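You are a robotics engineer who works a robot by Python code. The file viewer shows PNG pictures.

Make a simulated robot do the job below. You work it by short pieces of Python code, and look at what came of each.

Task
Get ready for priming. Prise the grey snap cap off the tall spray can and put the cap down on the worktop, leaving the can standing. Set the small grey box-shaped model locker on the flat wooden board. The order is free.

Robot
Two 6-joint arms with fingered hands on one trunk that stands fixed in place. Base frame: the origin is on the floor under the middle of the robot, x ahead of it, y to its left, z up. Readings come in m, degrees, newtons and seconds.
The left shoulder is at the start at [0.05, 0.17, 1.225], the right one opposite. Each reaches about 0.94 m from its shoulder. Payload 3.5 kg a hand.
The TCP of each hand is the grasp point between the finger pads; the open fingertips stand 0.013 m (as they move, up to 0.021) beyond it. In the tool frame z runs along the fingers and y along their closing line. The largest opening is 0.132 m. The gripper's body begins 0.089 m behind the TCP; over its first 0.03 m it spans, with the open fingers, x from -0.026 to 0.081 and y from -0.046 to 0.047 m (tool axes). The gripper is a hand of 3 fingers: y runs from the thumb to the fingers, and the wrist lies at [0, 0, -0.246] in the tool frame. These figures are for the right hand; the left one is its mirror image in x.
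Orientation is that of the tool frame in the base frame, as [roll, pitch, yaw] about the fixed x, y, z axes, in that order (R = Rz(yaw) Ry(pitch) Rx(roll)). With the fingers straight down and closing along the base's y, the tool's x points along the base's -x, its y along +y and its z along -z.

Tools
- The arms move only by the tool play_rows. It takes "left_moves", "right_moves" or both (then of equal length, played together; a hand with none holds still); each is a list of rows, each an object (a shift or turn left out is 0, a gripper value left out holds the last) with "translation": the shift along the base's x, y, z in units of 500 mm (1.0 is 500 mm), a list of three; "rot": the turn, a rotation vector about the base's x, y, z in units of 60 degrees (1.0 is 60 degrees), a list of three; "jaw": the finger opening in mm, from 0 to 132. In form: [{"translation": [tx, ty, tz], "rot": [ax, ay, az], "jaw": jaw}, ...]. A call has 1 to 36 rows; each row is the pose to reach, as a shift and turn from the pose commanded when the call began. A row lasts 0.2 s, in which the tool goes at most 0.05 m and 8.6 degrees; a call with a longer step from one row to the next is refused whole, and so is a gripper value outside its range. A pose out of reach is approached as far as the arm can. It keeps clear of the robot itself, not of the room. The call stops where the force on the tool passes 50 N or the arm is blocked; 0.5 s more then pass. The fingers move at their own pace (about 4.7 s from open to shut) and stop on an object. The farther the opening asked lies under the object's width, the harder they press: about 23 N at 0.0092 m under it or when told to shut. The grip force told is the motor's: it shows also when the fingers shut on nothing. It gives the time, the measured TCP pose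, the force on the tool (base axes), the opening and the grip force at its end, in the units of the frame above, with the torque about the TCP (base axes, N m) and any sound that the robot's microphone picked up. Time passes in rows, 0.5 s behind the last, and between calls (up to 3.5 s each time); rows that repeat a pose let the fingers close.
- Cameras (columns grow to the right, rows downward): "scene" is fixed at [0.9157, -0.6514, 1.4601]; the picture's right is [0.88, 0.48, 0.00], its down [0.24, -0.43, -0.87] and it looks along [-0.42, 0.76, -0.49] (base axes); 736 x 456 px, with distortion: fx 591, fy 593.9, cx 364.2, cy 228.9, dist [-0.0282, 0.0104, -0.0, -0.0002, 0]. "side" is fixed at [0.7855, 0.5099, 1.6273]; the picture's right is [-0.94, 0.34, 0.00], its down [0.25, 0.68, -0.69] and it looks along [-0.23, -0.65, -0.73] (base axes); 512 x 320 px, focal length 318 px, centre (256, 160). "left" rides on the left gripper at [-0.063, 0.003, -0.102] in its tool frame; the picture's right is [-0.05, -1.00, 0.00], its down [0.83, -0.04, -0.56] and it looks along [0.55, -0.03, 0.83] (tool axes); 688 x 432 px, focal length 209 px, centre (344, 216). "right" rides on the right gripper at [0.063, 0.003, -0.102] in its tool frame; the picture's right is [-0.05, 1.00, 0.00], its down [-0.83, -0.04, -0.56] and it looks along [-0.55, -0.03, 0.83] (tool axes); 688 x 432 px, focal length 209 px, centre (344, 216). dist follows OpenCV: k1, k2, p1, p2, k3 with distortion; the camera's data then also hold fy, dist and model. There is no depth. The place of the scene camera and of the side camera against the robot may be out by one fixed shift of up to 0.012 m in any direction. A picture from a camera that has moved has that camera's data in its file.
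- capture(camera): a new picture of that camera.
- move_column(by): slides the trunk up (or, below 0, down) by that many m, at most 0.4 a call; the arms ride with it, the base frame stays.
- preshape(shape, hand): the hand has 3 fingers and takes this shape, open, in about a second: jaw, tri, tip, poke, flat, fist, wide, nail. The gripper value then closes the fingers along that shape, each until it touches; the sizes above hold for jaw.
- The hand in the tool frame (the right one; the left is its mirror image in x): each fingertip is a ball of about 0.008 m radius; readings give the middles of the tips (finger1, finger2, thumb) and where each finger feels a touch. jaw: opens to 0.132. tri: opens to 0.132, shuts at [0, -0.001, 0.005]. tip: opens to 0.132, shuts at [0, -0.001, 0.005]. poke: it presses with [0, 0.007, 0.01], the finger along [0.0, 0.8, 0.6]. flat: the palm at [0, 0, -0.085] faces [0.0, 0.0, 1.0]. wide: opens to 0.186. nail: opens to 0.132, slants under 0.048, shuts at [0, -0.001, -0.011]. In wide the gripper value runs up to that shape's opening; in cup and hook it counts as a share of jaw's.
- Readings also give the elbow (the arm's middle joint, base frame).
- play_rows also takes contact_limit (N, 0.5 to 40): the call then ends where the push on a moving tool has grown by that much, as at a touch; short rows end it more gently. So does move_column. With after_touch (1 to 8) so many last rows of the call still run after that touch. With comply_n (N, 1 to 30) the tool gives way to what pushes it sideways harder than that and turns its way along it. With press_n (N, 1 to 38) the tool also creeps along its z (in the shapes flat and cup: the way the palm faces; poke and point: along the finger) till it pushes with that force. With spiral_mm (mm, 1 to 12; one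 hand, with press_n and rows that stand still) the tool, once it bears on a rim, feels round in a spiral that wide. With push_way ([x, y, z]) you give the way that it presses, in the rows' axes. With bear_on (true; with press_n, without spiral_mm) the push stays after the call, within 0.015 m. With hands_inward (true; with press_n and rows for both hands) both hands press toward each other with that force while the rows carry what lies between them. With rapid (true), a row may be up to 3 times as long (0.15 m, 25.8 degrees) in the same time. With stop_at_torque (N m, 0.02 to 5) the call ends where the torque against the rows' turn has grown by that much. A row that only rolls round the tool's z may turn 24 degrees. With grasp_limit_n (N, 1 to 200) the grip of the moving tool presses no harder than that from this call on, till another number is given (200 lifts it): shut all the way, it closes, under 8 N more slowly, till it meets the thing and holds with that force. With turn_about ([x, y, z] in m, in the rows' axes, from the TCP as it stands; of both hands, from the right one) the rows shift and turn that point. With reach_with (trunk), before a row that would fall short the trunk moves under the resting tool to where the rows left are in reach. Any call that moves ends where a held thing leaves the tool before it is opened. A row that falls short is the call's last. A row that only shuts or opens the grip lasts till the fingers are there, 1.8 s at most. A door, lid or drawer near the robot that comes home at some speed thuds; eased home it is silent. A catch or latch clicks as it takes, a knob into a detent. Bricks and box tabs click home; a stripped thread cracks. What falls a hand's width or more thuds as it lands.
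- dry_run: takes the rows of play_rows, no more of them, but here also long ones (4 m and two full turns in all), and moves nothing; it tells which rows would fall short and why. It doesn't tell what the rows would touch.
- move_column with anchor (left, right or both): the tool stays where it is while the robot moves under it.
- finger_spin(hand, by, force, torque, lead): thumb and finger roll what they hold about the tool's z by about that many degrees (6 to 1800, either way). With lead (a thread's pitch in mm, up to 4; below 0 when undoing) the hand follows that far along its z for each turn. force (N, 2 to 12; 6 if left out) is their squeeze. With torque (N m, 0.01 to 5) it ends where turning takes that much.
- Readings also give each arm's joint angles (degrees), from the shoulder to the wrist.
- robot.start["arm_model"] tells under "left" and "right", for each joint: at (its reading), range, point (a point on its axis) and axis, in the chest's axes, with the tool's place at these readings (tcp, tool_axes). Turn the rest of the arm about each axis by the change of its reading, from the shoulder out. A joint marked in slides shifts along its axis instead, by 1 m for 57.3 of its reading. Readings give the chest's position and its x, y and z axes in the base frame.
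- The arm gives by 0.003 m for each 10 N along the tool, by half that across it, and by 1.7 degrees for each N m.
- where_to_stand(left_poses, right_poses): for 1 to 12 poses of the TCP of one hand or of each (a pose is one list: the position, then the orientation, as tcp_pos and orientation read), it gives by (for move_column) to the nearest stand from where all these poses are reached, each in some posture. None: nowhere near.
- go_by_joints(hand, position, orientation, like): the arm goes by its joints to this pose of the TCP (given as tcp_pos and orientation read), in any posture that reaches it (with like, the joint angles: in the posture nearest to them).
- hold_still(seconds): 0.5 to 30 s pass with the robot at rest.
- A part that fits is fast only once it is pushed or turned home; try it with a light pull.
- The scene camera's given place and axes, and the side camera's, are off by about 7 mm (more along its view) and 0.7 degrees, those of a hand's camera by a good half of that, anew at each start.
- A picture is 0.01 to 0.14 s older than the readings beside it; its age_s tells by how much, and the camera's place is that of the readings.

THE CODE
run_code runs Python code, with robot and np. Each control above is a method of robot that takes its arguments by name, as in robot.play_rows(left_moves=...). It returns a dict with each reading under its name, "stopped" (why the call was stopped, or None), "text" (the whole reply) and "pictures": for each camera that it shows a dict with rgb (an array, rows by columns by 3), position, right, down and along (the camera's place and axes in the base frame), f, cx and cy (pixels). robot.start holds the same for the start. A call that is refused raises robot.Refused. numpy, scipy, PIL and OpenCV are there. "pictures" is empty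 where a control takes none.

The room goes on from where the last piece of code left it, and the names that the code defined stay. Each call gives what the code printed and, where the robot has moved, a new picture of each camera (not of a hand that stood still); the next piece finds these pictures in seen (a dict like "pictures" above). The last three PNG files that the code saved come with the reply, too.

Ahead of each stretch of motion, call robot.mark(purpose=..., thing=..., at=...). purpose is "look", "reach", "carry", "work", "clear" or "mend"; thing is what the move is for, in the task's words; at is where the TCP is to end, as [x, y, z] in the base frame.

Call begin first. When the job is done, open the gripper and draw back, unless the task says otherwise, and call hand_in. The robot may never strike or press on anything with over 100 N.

Request:
begin()

```text
The code runs in /workdir/runs/start0.
time_s: 0.0
left_tcp_pos: [0.5928, 0.1783, 1.211]
left_orientation: [-180.0, 0.1, -180.0]
left_force: [0.1, -0.4, -0.8]
left_moment: [-0.02, -0.01, 0.03]
left_grip_width: 0.132
left_grip_force: 0.1
left_shape: jaw
left_fingertips: [[-0.0122, 0.0741, 0.005], [0.0121, 0.0736, 0.0044], [-0.0005, -0.0754, 0.0039]]
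left_joint angles: [1.0, 113.3, 0.0, 9.8, 0.0, -113.3, 89.0]
left_elbow: [0.501, 0.1762, 1.4191]
right_tcp_pos: [0.5961, -0.3049, 1.2351]
right_orientation: [180.0, 0.0, -180.0]
right_force: [-1.1, 0.4, -0.3]
right_moment: [-0.01, -0.01, 0.03]
right_grip_width: 0.132
right_grip_force: 0.1
right_shape: jaw
right_fingertips: [[0.0123, 0.0741, 0.0052], [-0.0119, 0.0744, 0.0046], [-0.0001, -0.0753, 0.0033]]
right_joint angles: [13.9, 114.6, 0.0, 11.4, 0.0, -114.6, -103.9]
right_elbow: [0.5102, -0.2833, 1.442]
trunk travel left (down, up): [-0.71, 0.0]
chest position: [0.0004, -0.0003, 1.2238]
chest axes: [[1.0, 0.0, -0.0002], [0.0, 1.0, 0.0001], [0.0002, -0.0001, 1.0]]
at 0 s; pictures: scene, right, left, side
```

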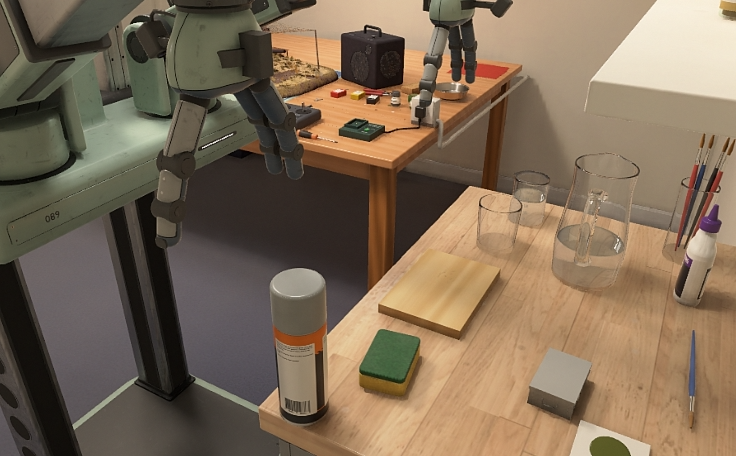

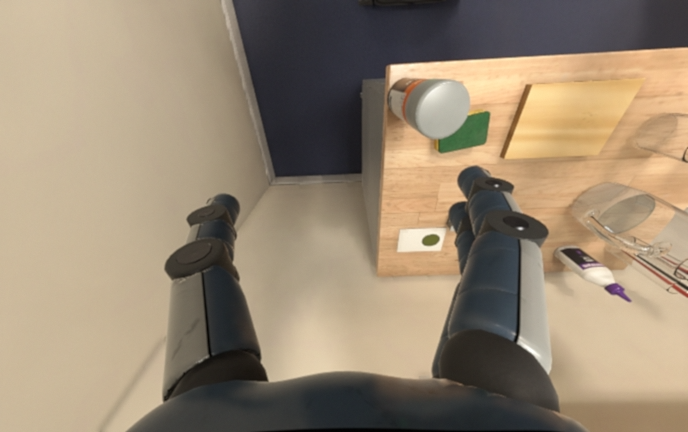

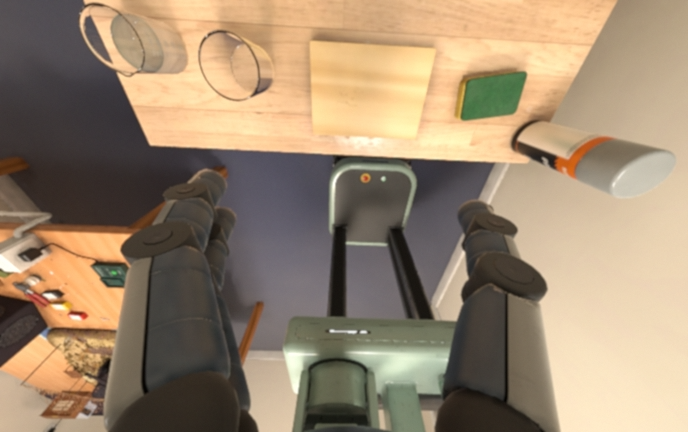

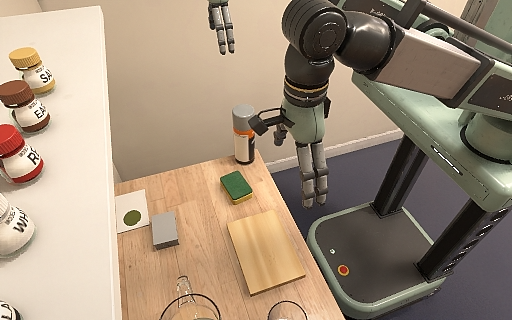

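```python
from PIL import Image
import json
S=robot.start
for k,v in S.items():
    if k not in('pictures','text'): print(k,v)
for n,p in S['pictures'].items():
    print(n,{k:v for k,v in p.items() if k!='rgb'},p['rgb'].shape)
    Image.fromarray(p['rgb']).save(f's_{n}.png')
def big(p,name,box=None,s=3):
    im=Image.fromarray(p['rgb'])
    if box: im=im.crop(box)
    im.resize((im.width*s,im.height*s),Image.BICUBIC).save(name)
P0=S['pictures']
big(P0['scene'],'a.png',s=2);big(P0['side'],'b.png',s=3);big(P0['right'],'c.png',(340,30,688,320),4)
```

```text
stopped None
time_s 0.0
left_tcp_pos [0.5928, 0.1783, 1.211]
left_orientation [-180.0, 0.1, -180.0]
left_force [0.1, -0.4, -0.8]
left_moment [-0.02, -0.01, 0.03]
left_grip_width 0.132
left_grip_force 0.1
left_shape jaw
left_fingertips [[-0.0122, 0.0741, 0.005], [0.0121, 0.0736, 0.0044], [-0.0005, -0.0754, 0.0039]]
left_joint angles [1.0, 113.3, 0.0, 9.8, 0.0, -113.3, 89.0]
left_elbow [0.501, 0.1762, 1.4191]
right_tcp_pos [0.5961, -0.3049, 1.2351]
right_orientation [180.0, 0.0, -180.0]
right_force [-1.1, 0.4, -0.3]
right_moment [-0.01, -0.01, 0.03]
right_grip_width 0.132
right_grip_force 0.1
right_shape jaw
right_fingertips [[0.0123, 0.0741, 0.0052], [-0.0119, 0.0744, 0.0046], [-0.0001, -0.0753, 0.0033]]
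right_joint angles [13.9, 114.6, 0.0, 11.4, 0.0, -114.6, -103.9]
right_elbow [0.5102, -0.2833, 1.442]
trunk travel left (down, up) [-0.71, 0.0]
chest position [0.0004, -0.0003, 1.2238]
chest axes [[1.0, 0.0, -0.0002], [0.0, 1.0, 0.0001], [0.0002, -0.0001, 1.0]]
arm_model {'left': {'at': [0.96, 113.29, 0.01, 9.82, -0.02, -113.28, 89.01], 'range': [[-107.0, 107.0], [38.0, 138.0], [0.0, 0.0], [0.0, 16.0], [-164.0, 164.0], [-115.0, 115.0], [-172.0, 172.0]], 'point': [[0.0498, 0.1702, -0.1293], [0.0497, 0.1702, 0.0007], [0.3252, 0.1748, 0.1193], [0.501, 0.1778, 0.195], [0.501, 0.1778, 0.195], [0.5928, 0.1794, 0.2346], [0.5928, 0.1794, 0.1696]], 'axis': [[-0.0002, 0.0001, 1.0], [0.0168, -0.9999, 0.0001], [0.0, 0.0, 0.0], [0.9183, 0.0155, 0.3955], [-0.9183, -0.0155, -0.3955], [0.0169, -0.9999, -0.0001], [-0.0003, -0.0001, 1.0]], 'slides': [False, False, False, True, False, False, False], 'tcp': [0.5929, 0.1794, -0.0118], 'tool_axes': [[-1.0, 0.0004, -0.0003], [0.0004, 1.0, 0.0001], [0.0003, 0.0001, -1.0]]}, 'right': {'at': [13.94, 114.62, 0.0, 11.38, 0.01, -114.6, -103.93], 'range': [[-107.0, 107.0], [38.0, 138.0], [0.0, 0.0], [0.0, 16.0], [-164.0, 164.0], [-115.0, 115.0], [-172.0, 172.0]], 'point': [[0.0498, -0.1698, -0.1293], [0.0497, -0.1698, 0.0007], [0.3144, -0.2355, 0.1258], [0.5072, -0.2833, 0.2169], [0.5072, -0.2833, 0.2169], [0.5955, -0.3052, 0.2586], [0.5955, -0.3052, 0.1936]], 'axis': [[0.0002, -0.0001, -1.0], [-0.2408, -0.9706, 0.0001], [0.0, 0.0, 0.0], [0.8822, -0.2189, 0.4168], [0.8822, -0.2189, 0.4168], [-0.2408, -0.9706, 0.0], [0.0006, -0.0001, -1.0]], 'slides': [False, False, False, True, False, False, False], 'tcp': [0.5956, -0.3052, 0.0122], 'tool_axes': [[-1.0, 0.0001, -0.0006], [0.0001, 1.0, -0.0001], [0.0006, -0.0001, -1.0]]}}
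scene {'position': array([ 0.9157, -0.6514,  1.4601]), 'right': array([0.8758, 0.4826, 0.    ]), 'down': array([ 0.237 , -0.43  , -0.8712]), 'along': array([-0.4205,  0.763 , -0.491 ]), 'f': 591.0, 'cx': 364.2, 'cy': 228.9, 'fy': 593.9, 'dist': array([-0.0282,  0.0104, -0.    , -0.0002,  0.    ]), 'model': 'radial', 'age_s': 0.036} (456, 736, 3)
right {'position': array([ 0.5331, -0.302 ,  1.3378]), 'right': array([ 0.0512,  0.9986, -0.0013]), 'down': array([ 0.83  , -0.0418,  0.5562]), 'along': array([ 0.5554, -0.0296, -0.8311]), 'f': 209.4, 'cx': 344.0, 'cy': 216.0, 'age_s': 0.033} (432, 688, 3)
left {'position': array([0.656 , 0.182 , 1.3133]), 'right': array([ 5.190e-02, -9.987e-01, -2.000e-04]), 'down': array([-0.83  , -0.0433,  0.556 ]), 'along': array([-0.5553, -0.0287, -0.8312]), 'f': 209.4, 'cx': 344.0, 'cy': 216.0, 'age_s': 0.047} (432, 688, 3)
side {'position': array([0.7855, 0.5099, 1.6273]), 'right': array([-0.9408,  0.3389,  0.    ]), 'down': array([ 0.2464,  0.6839, -0.6867]), 'along': array([-0.2328, -0.6461, -0.7269]), 'f': 318.3, 'cx': 256.0, 'cy': 160.0, 'age_s': 0.047} (320, 512, 3)
at 0 s; pictures: a.png, b.png, c.png
```

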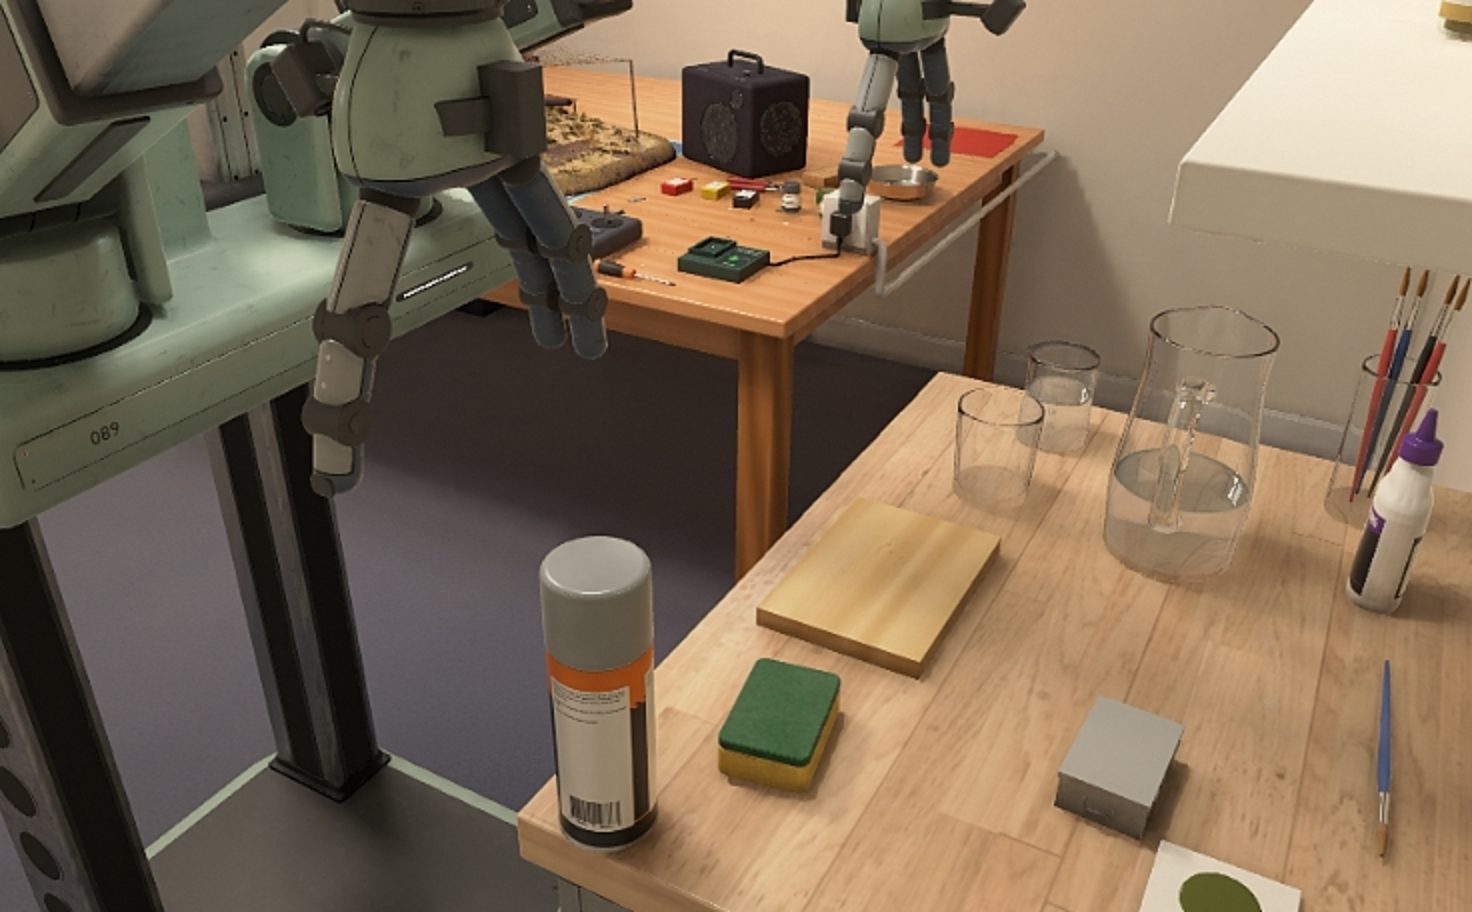

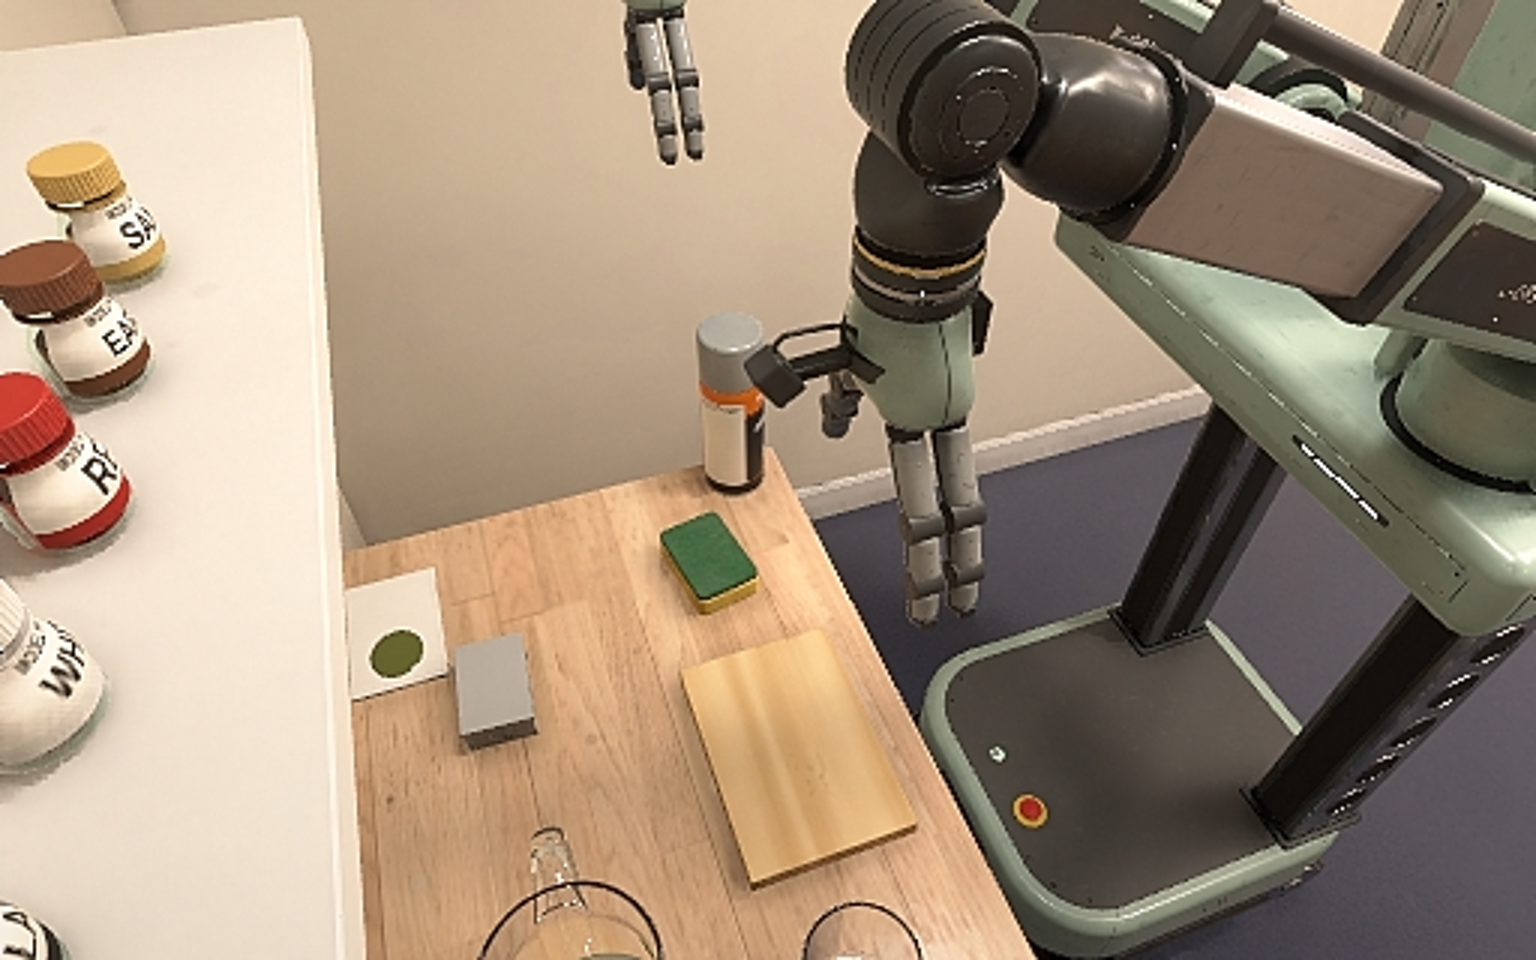

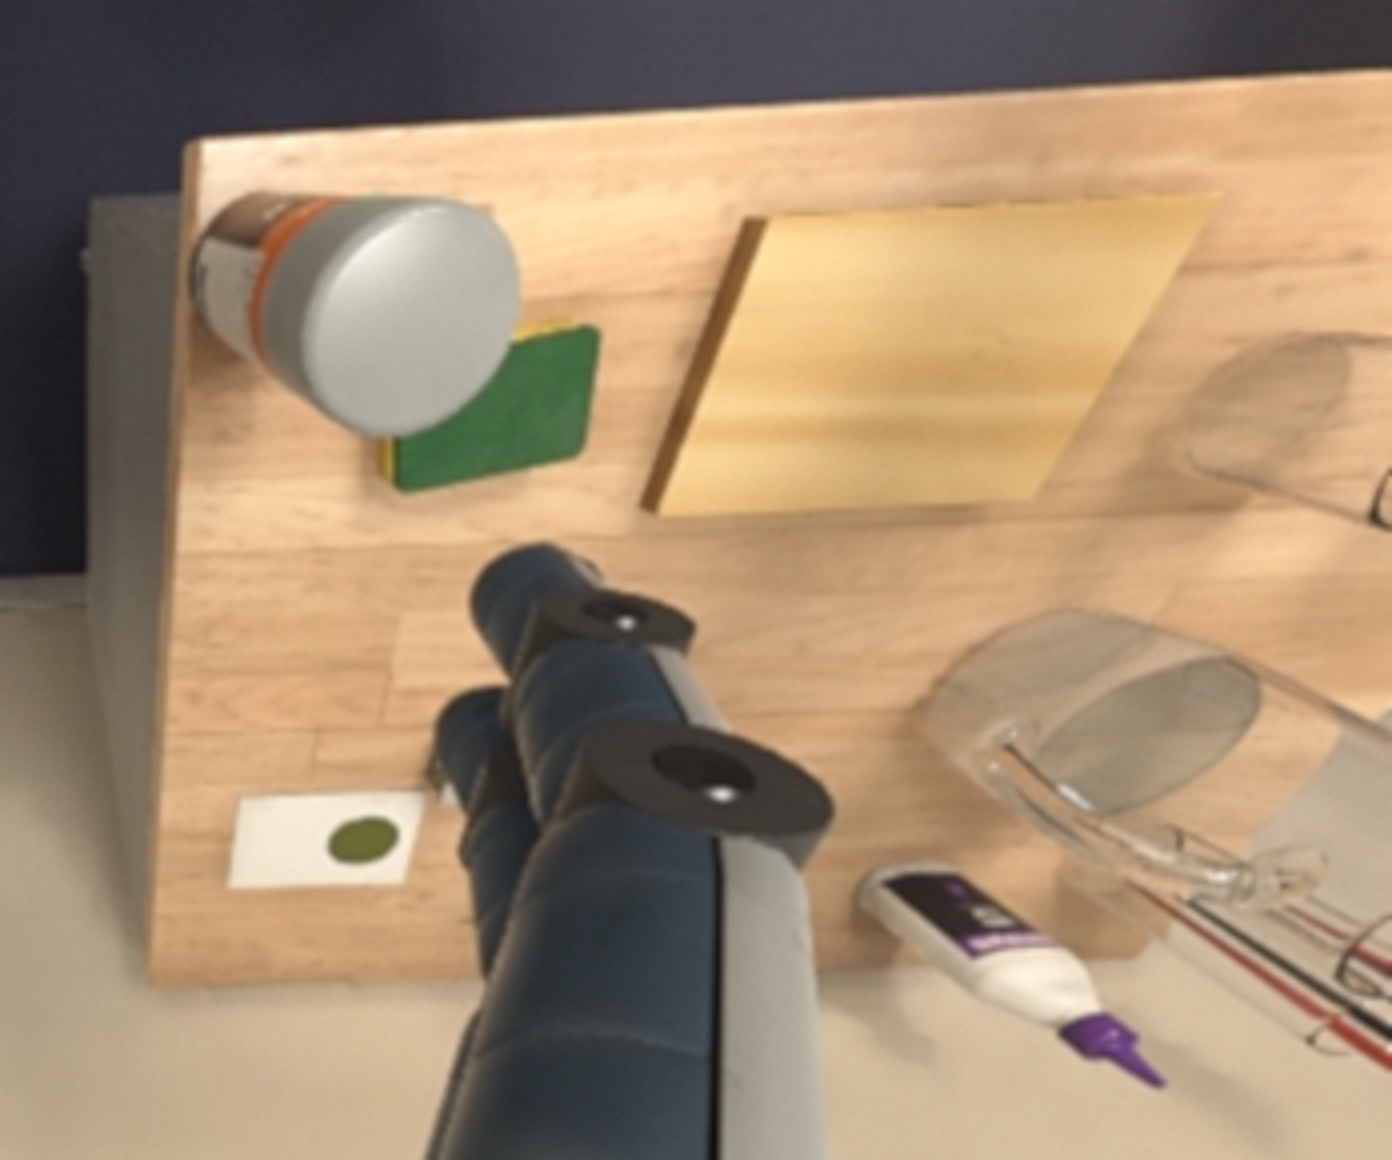

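```python
import cv2
from PIL import ImageDraw
def ray(p,u,v):
    fy=p.get('fy',p['f'])
    if 'dist' in p:
        K=np.array([[p['f'],0,p['cx']],[0,fy,p['cy']],[0,0,1]])
        x,y=cv2.undistortPoints(np.array([[[u,v]]],float),K,np.array(p['dist']))[0,0]
    else: x,y=(u-p['cx'])/p['f'],(v-p['cy'])/fy
    d=np.array(p['right'])*x+np.array(p['down'])*y+np.array(p['along'])
    return np.array(p['position'],float),d/np.linalg.norm(d)
def proj(p,X):
    d=np.array(X,float)-p['position']
    z=d@np.array(p['along']);x=d@np.array(p['right'])/z;y=d@np.array(p['down'])/z
    if 'dist' in p:
        k1,k2,p1,p2,k3=p['dist'];r2=x*x+y*y;s=1+k1*r2+k2*r2*r2
        x,y=x*s+2*p1*x*y+p2*(r2+2*x*x),y*s+p1*(r2+2*y*y)+2*p2*x*y
    return np.stack([p['cx']+p['f']*x,p['cy']+p.get('fy',p['f'])*y],-1)
def tri(obs):
    A=np.zeros((3,3));b=np.zeros(3);R=[]
    for p,u,v in obs:
        o,d=ray(p,u,v);M=np.eye(3)-np.outer(d,d);A+=M;b+=M@o;R.append((o,M))
    X=np.linalg.solve(A,b)
    return X.round(4),[round(float(np.linalg.norm(M@(X-o))),4) for o,M in R]
def onz(p,u,v,z):
    o,d=ray(p,u,v);return (o+d*(z-o[2])/d[2]).round(4)
def grid(p,name,box,s=6,step=10,pts=None):
    im=Image.fromarray(p['rgb']).crop(box);im=im.resize((im.width*s,im.height*s),Image.BICUBIC)
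    d=ImageDraw.Draw(im)
    for u in range((box[0]//step+1)*step,box[2],step):
        x=(u-box[0]+.5)*s;d.line([(x,0),(x,8)],fill=(255,0,0));d.text((x-8,10),str(u),fill=(255,0,0))
        for v in range((box[1]//step+1)*step,box[3],step):
            y=(v-box[1]+.5)*s;d.ellipse([x-1,y-1,x+1,y+1],fill=(0,255,255))
    for v in range((box[1]//step+1)*step,box[3],step):
        y=(v-box[1]+.5)*s;d.line([(0,y),(8,y)],fill=(255,0,0));d.text((10,y-5),str(v),fill=(255,0,0))
    if pts is not None:
        for u,v in proj(p,pts):
            x=(u-box[0]+.5)*s;y=(v-box[1]+.5)*s;d.ellipse([x-1.5,y-1.5,x+1.5,y+1.5],fill=(255,0,255))
    im.save(name)
grid(P0['scene'],'a.png',(250,230,520,456),5)
grid(P0['side'],'b.png',(110,90,330,310),5)
grid(P0['left'],'c.png',(290,10,688,220),4,20)
```

```text
at 0 s; pictures: a.png, b.png, c.png
```

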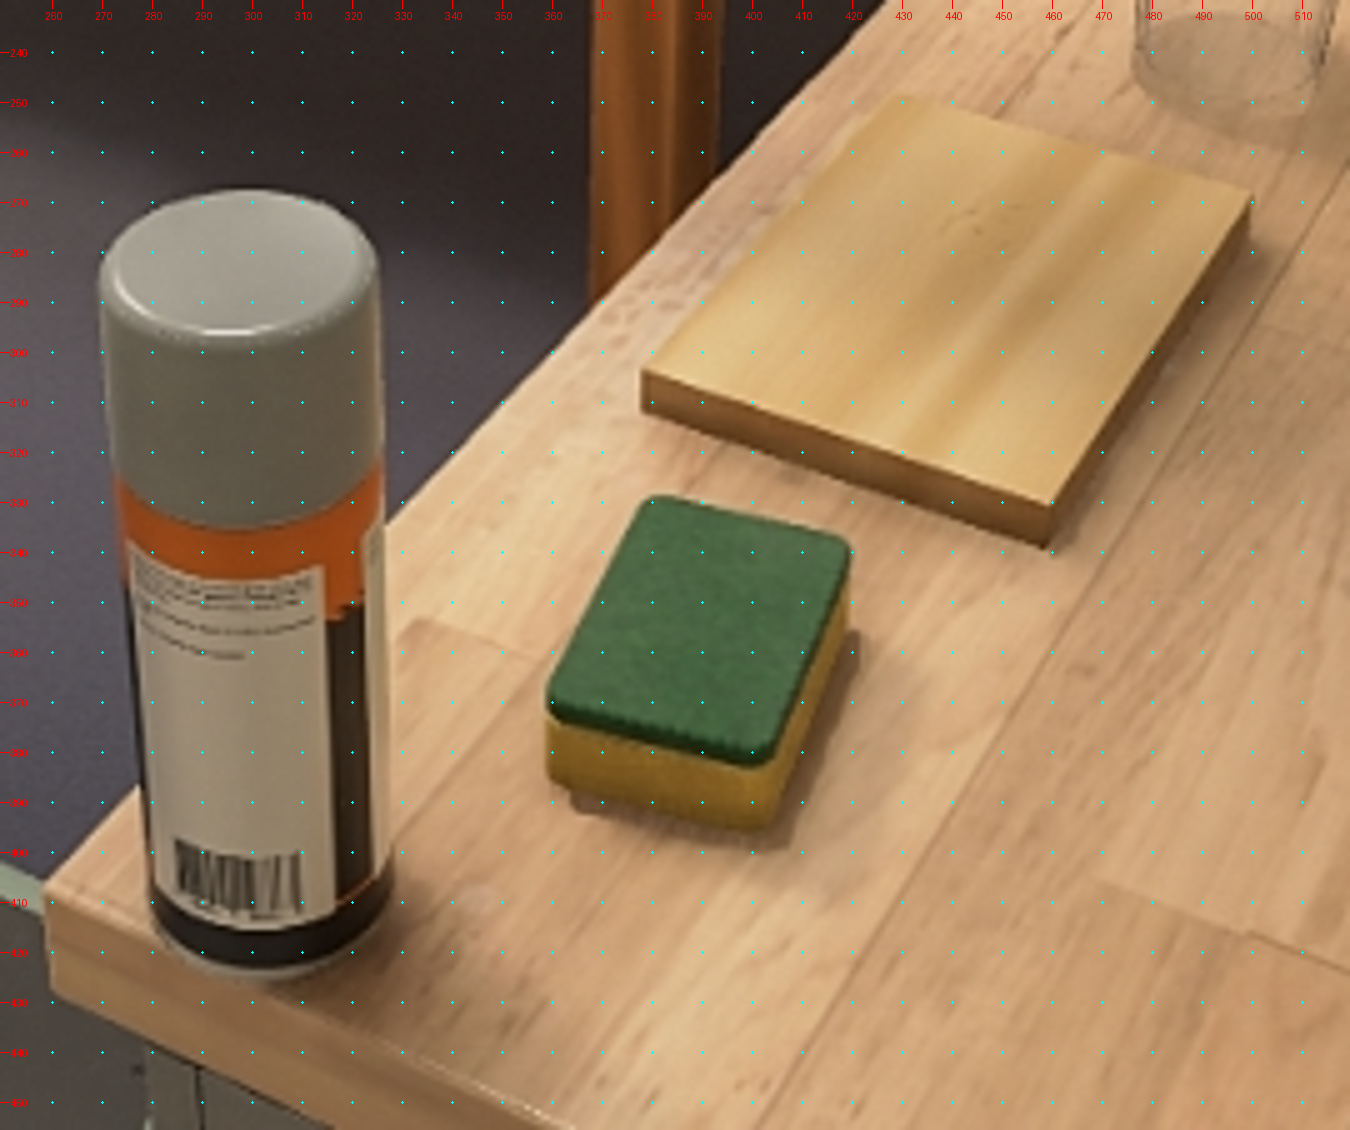

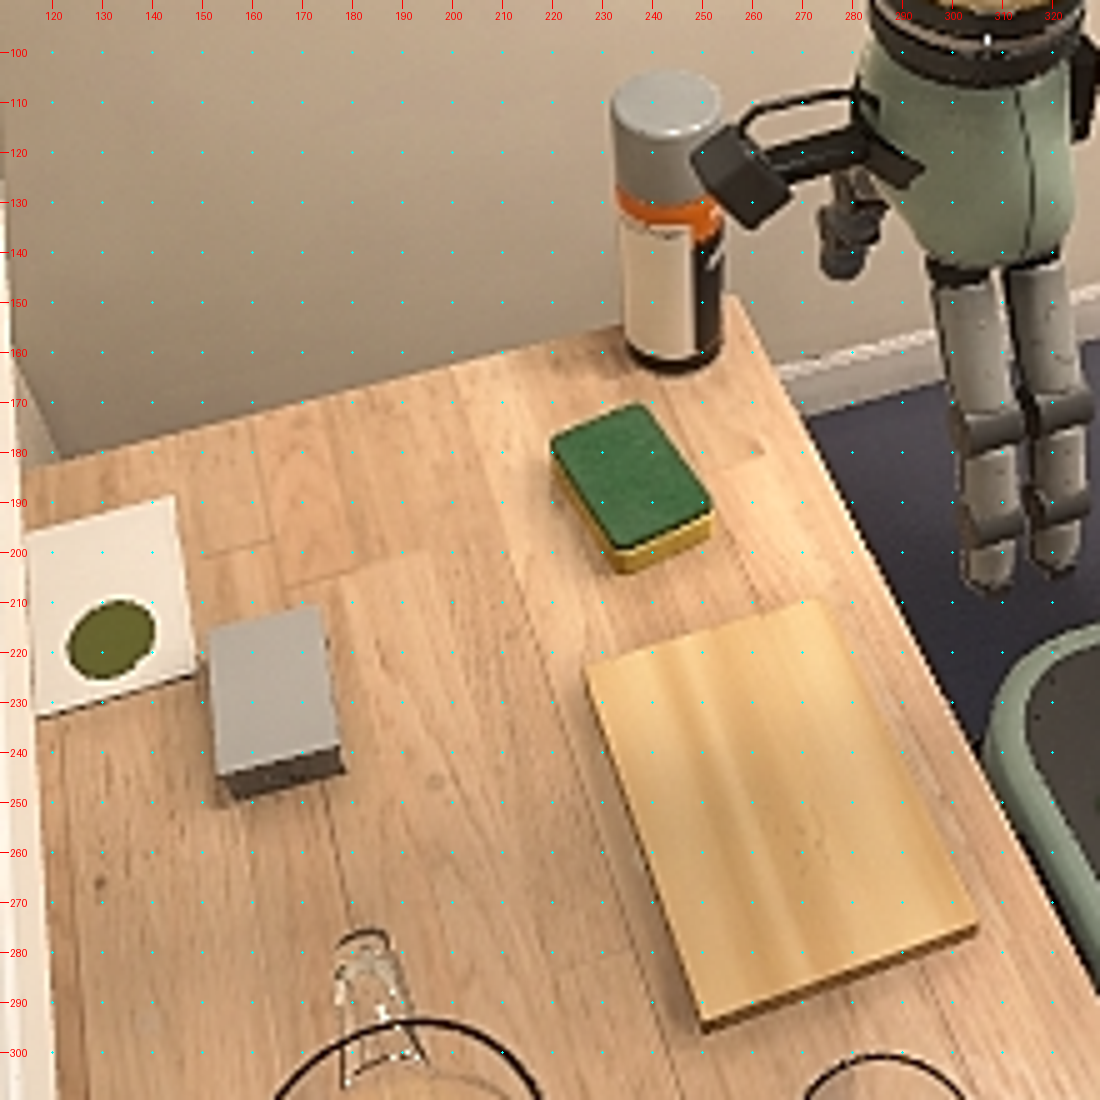

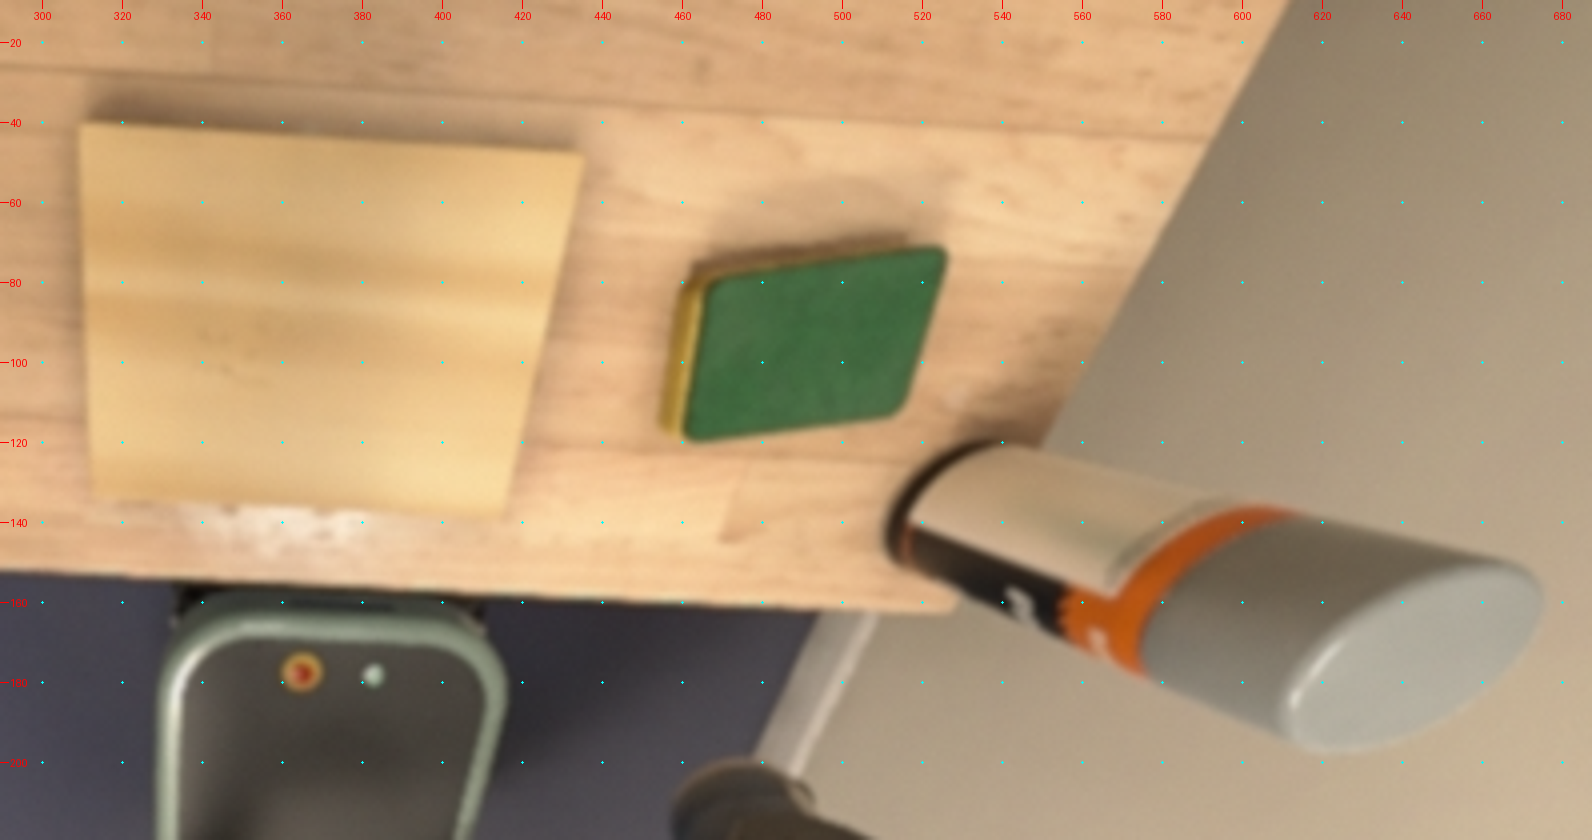

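```python
sc,sd,Lc,Rc=[P0[k] for k in('scene','side','left','right')]
def rc(x,y): return (340+x/4-.5,30+y/4-.5)
OBS={
'b_near_right':[(sc,378,303.5),(sd,273.3,209),(Lc,415,139),(Rc,*rc(765,218))],
'b_far_right':[(sc,459.5,331),(sd,226.3,223.3),(Lc,435.3,48.3),(Rc,*rc(660,514))],
'b_far_left':[(sc,499.6,268.5),(sd,250,293.5),(Lc,309.5,40.5),(Rc,*rc(1032,498))],
'b_near_left':[(sc,429.5,248.5),(sd,305.3,274.5),(Lc,312.5,133.5),(Rc,*rc(1224,192))],
'tcorner':[(sc,258,406.5),(sd,257,148.5),(Lc,527.5,162.5),(Rc,*rc(195,140))],
'captop':[(sc,297.3,282),(sd,242.7,110),(Lc,641.5,173),(Rc,*rc(412,318))],
}
for k,o in OBS.items(): print(k,tri(o),tri(o[2:]),tri(o[:2]))
grid(sc,'a.png',(500,320,660,456),8)
grid(sd,'b.png',(130,190,200,260),14)
grid(Rc,'c.png',(370,55,500,165),9)
```

```text
b_near_right (array([0.5621, 0.0391, 0.8833]), [0.0018, 0.0045, 0.0037, 0.0009]) (array([0.5615, 0.0369, 0.8866]), [0.0013, 0.0013]) (array([0.5624, 0.0412, 0.882 ]), [0.0028, 0.0028])
b_far_right (array([0.7012, 0.0403, 0.883 ]), [0.0009, 0.0026, 0.003, 0.0019]) (array([0.6998, 0.039 , 0.8879]), [0.0002, 0.0002]) (array([0.7015, 0.0414, 0.881 ]), [0.001, 0.001])
b_far_left (array([0.7017, 0.2404, 0.8816]), [0.0012, 0.0019, 0.0021, 0.0019]) (array([0.7005, 0.2385, 0.8856]), [0.0011, 0.0011]) (array([0.702 , 0.2405, 0.8803]), [0.0013, 0.0013])
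b_near_left (array([0.5624, 0.2417, 0.8816]), [0.0016, 0.0022, 0.0044, 0.0016]) (array([0.5617, 0.2378, 0.8871]), [0.0016, 0.0016]) (array([0.5633, 0.2433, 0.8804]), [0.0001, 0.0001])
tcorner (array([ 0.5194, -0.2213,  0.868 ]), [0.0025, 0.005, 0.004, 0.0007]) (array([ 0.5206, -0.2223,  0.8724]), [0.0005, 0.0005]) (array([ 0.5172, -0.219 ,  0.8648]), [0.0025, 0.0025])
captop (array([ 0.5731, -0.1896,  1.0667]), [0.0016, 0.0029, 0.003, 0.0023]) (array([ 0.573 , -0.1908,  1.0678]), [0.0023, 0.0023]) (array([ 0.5728, -0.1881,  1.0658]), [0.002, 0.002])
at 0 s; pictures: a.png, b.png, c.png
```

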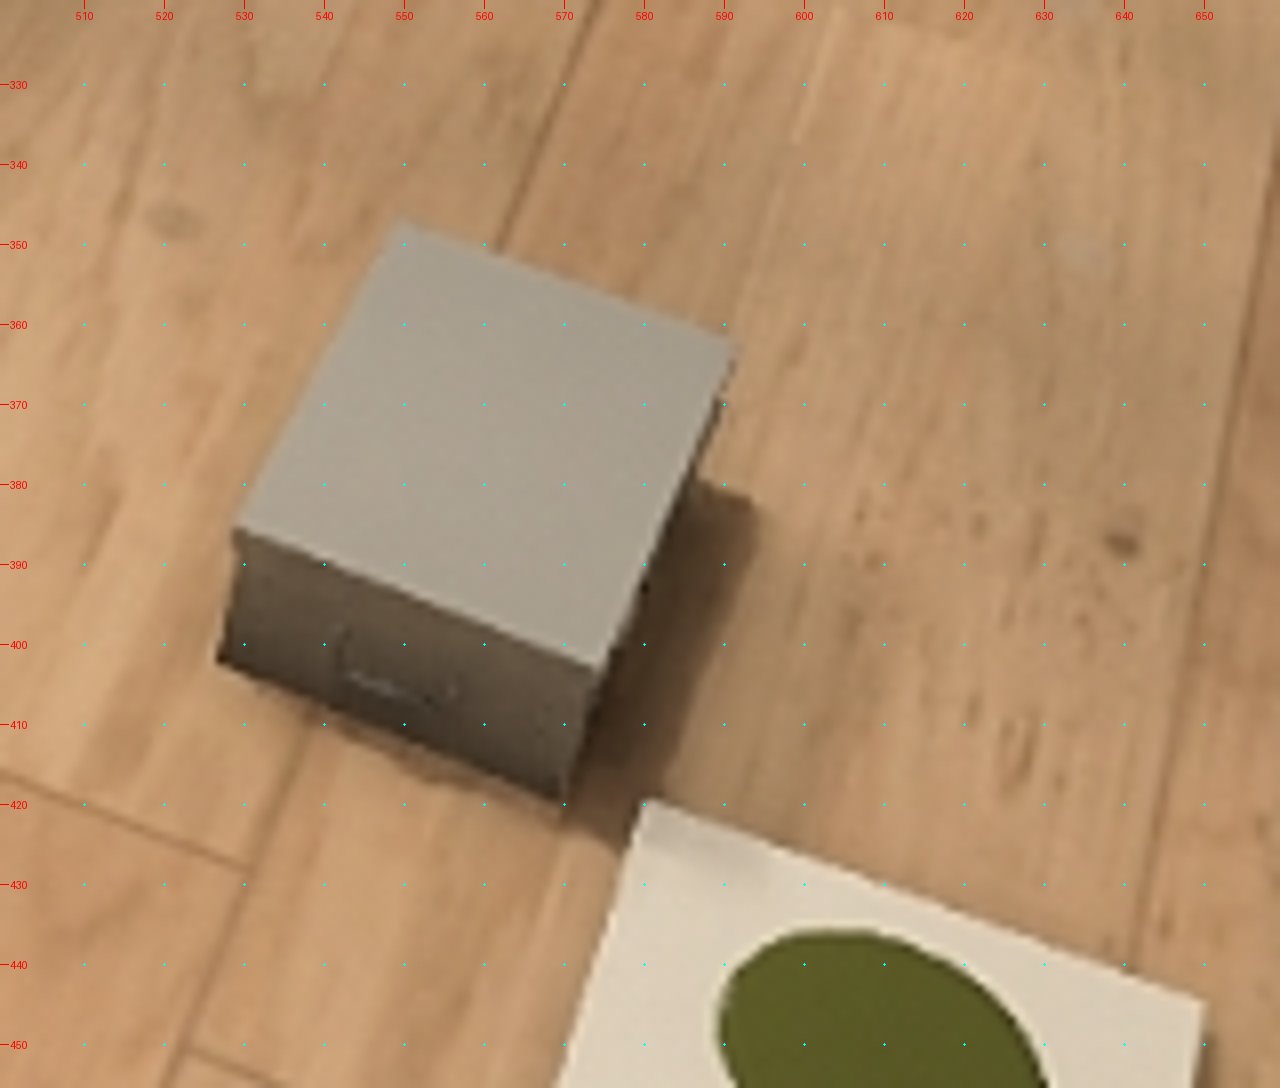

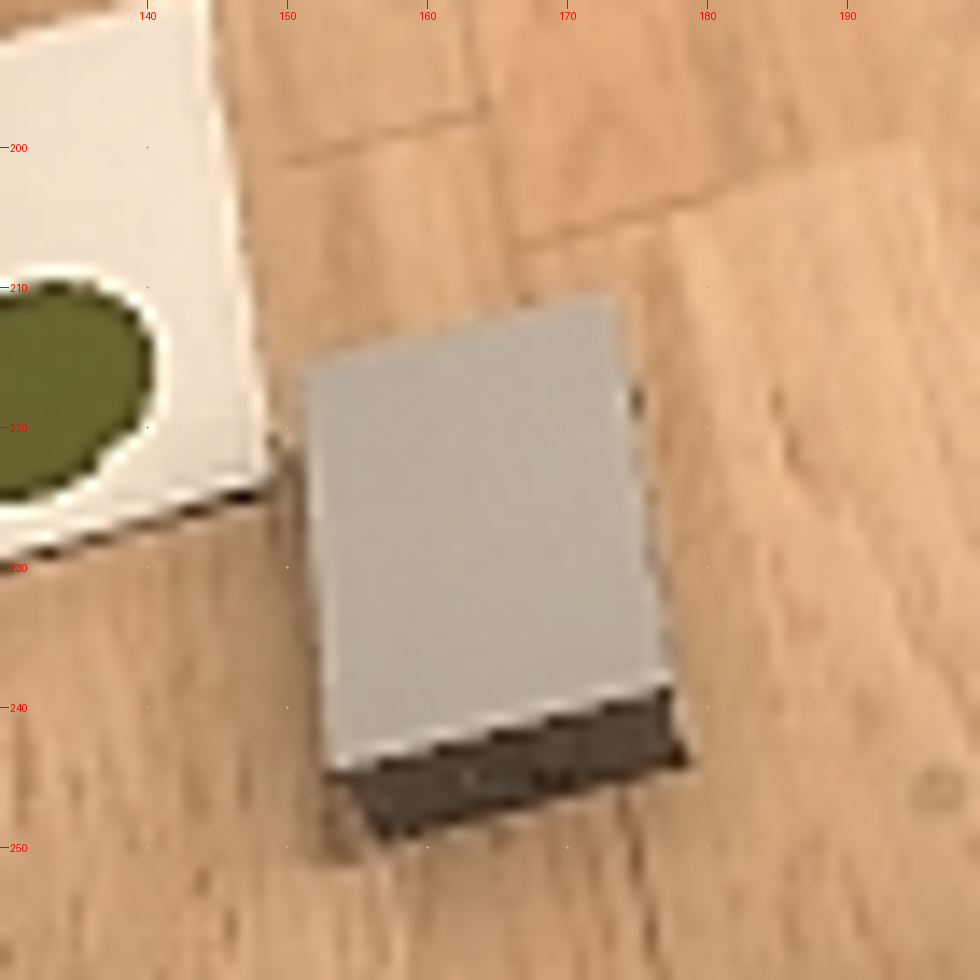

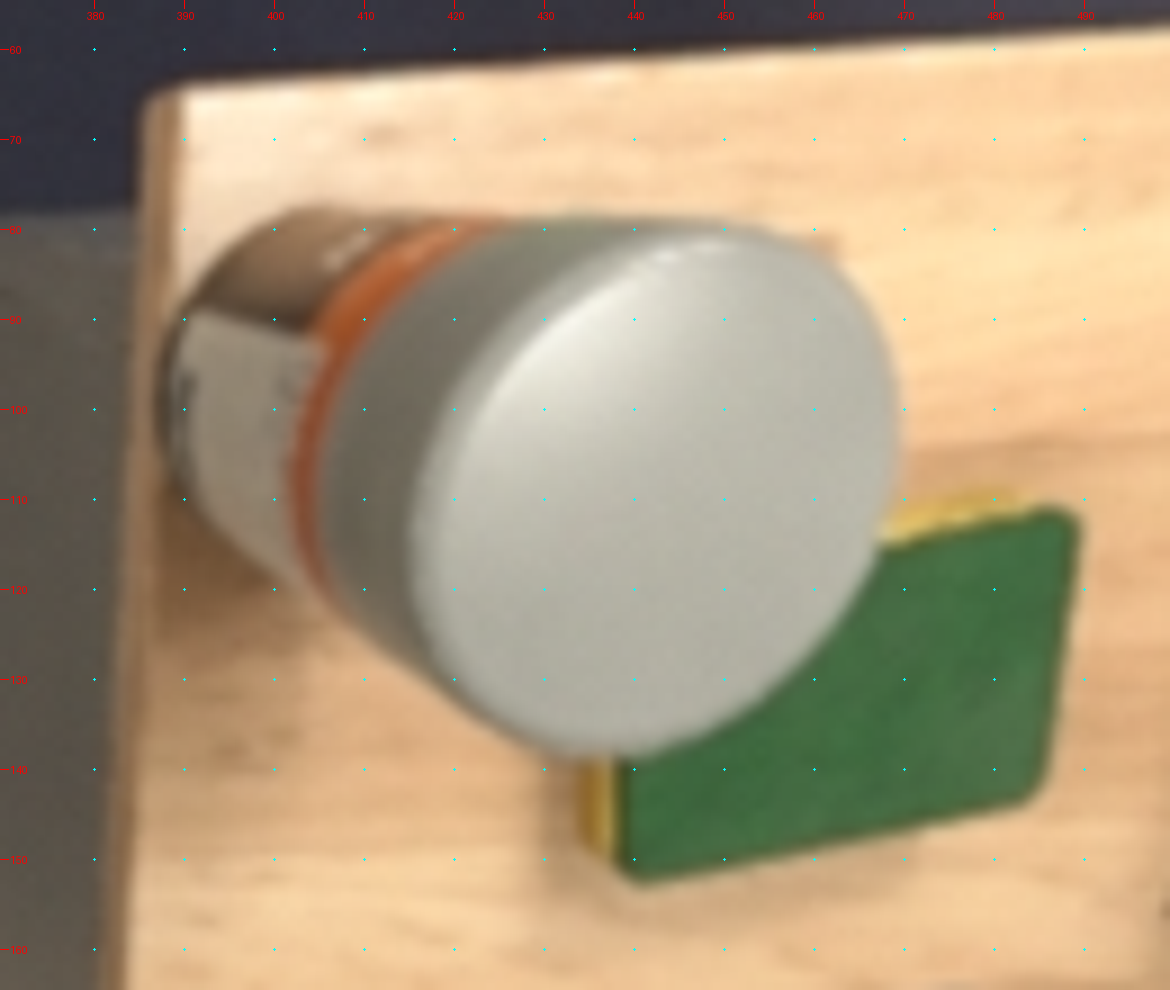

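```python
from scipy.spatial.transform import Rotation as Rot
def Rm(o): return Rot.from_euler('xyz',o,degrees=True).as_matrix()
def tips(r,h): return np.array(r[h+'_tcp_pos'])+np.array(r[h+'_fingertips'])@Rm(r[h+'_orientation']).T
T=np.vstack([tips(S,'left'),tips(S,'right')])
print(proj(sc,T),proj(sd,T))
OBS.update({
'l_nr':[(sc,528.7,385.3),(sd,173.3,210.3)],
'l_fr':[(sc,574.3,403),(sd,151,215.7)],
'l_fl':[(sc,591.7,362.5),(sd,153,244.5)],
'l_nl':[(sc,549.5,347),(sd,177.5,238.3)],
'card':[(sc,580,419.3),(sd,148.7,223.5),(Rc,*rc(424,791))],
})
for k in list(OBS)[6:]: print(k,tri(OBS[k]))
print('shelf',[onz(sc,590,82,z) for z in(1.25,1.3,1.35)],[onz(sd,100,6,z) for z in(1.25,1.3,1.35)],[onz(sd,113,319,z) for z in(1.25,1.3,1.35)])
print(tri([(sc,590,82),(sd,100,6)]),tri([(sc,585,110),(sd,103,13)]))
grid(sc,'a.png',(140,120,320,260),6,pts=T)
grid(sc,'b.png',(400,40,500,140),8,pts=T)
grid(sd,'c.png',(200,20,340,220),5,pts=T)
```

```text
[[466.52538477  77.89564002]
 [452.22452218  75.64133435]
 [421.88636555 100.88246473]
 [273.90501006 167.8894455 ]
 [294.61448533 172.11916815]
 [170.58044956 237.46602801]] [[307.05219853 202.50137599]
 [320.39064122 197.93849796]
 [278.26163444 140.71299448]
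 [232.0554037   49.24700601]
 [222.94240634  50.65571477]
 [212.62103333  25.26099882]]
l_nr (array([ 0.8285, -0.0382,  0.8961]), [0.0012, 0.0012])
l_fr (array([ 0.8886, -0.0412,  0.896 ]), [0.0011, 0.0011])
l_fl (array([0.8943, 0.0479, 0.8959]), [0.0015, 0.0015])
l_nl (array([0.8337, 0.0517, 0.8963]), [0.0007, 0.0007])
card (array([ 0.9002, -0.0373,  0.8686]), [0.0015, 0.0026, 0.0012])
shelf [array([0.8062, 0.157 , 1.25  ]), array([ 0.8323, -0.0354,  1.3   ]), array([ 0.8583, -0.2278,  1.35  ])] [array([ 0.8898, -0.5829,  1.25  ]), array([ 0.876 , -0.4381,  1.3   ]), array([ 0.8621, -0.2933,  1.35  ])] [array([0.8959, 0.3488, 1.25  ]), array([0.8812, 0.3702, 1.3   ]), array([0.8666, 0.3915, 1.35  ])]
(array([ 0.8614, -0.2647,  1.3597]), [0.002, 0.002]) (array([ 0.8614, -0.2694,  1.3431]), [0.0027, 0.0027])
at 0 s; pictures: a.png, b.png, c.png
```

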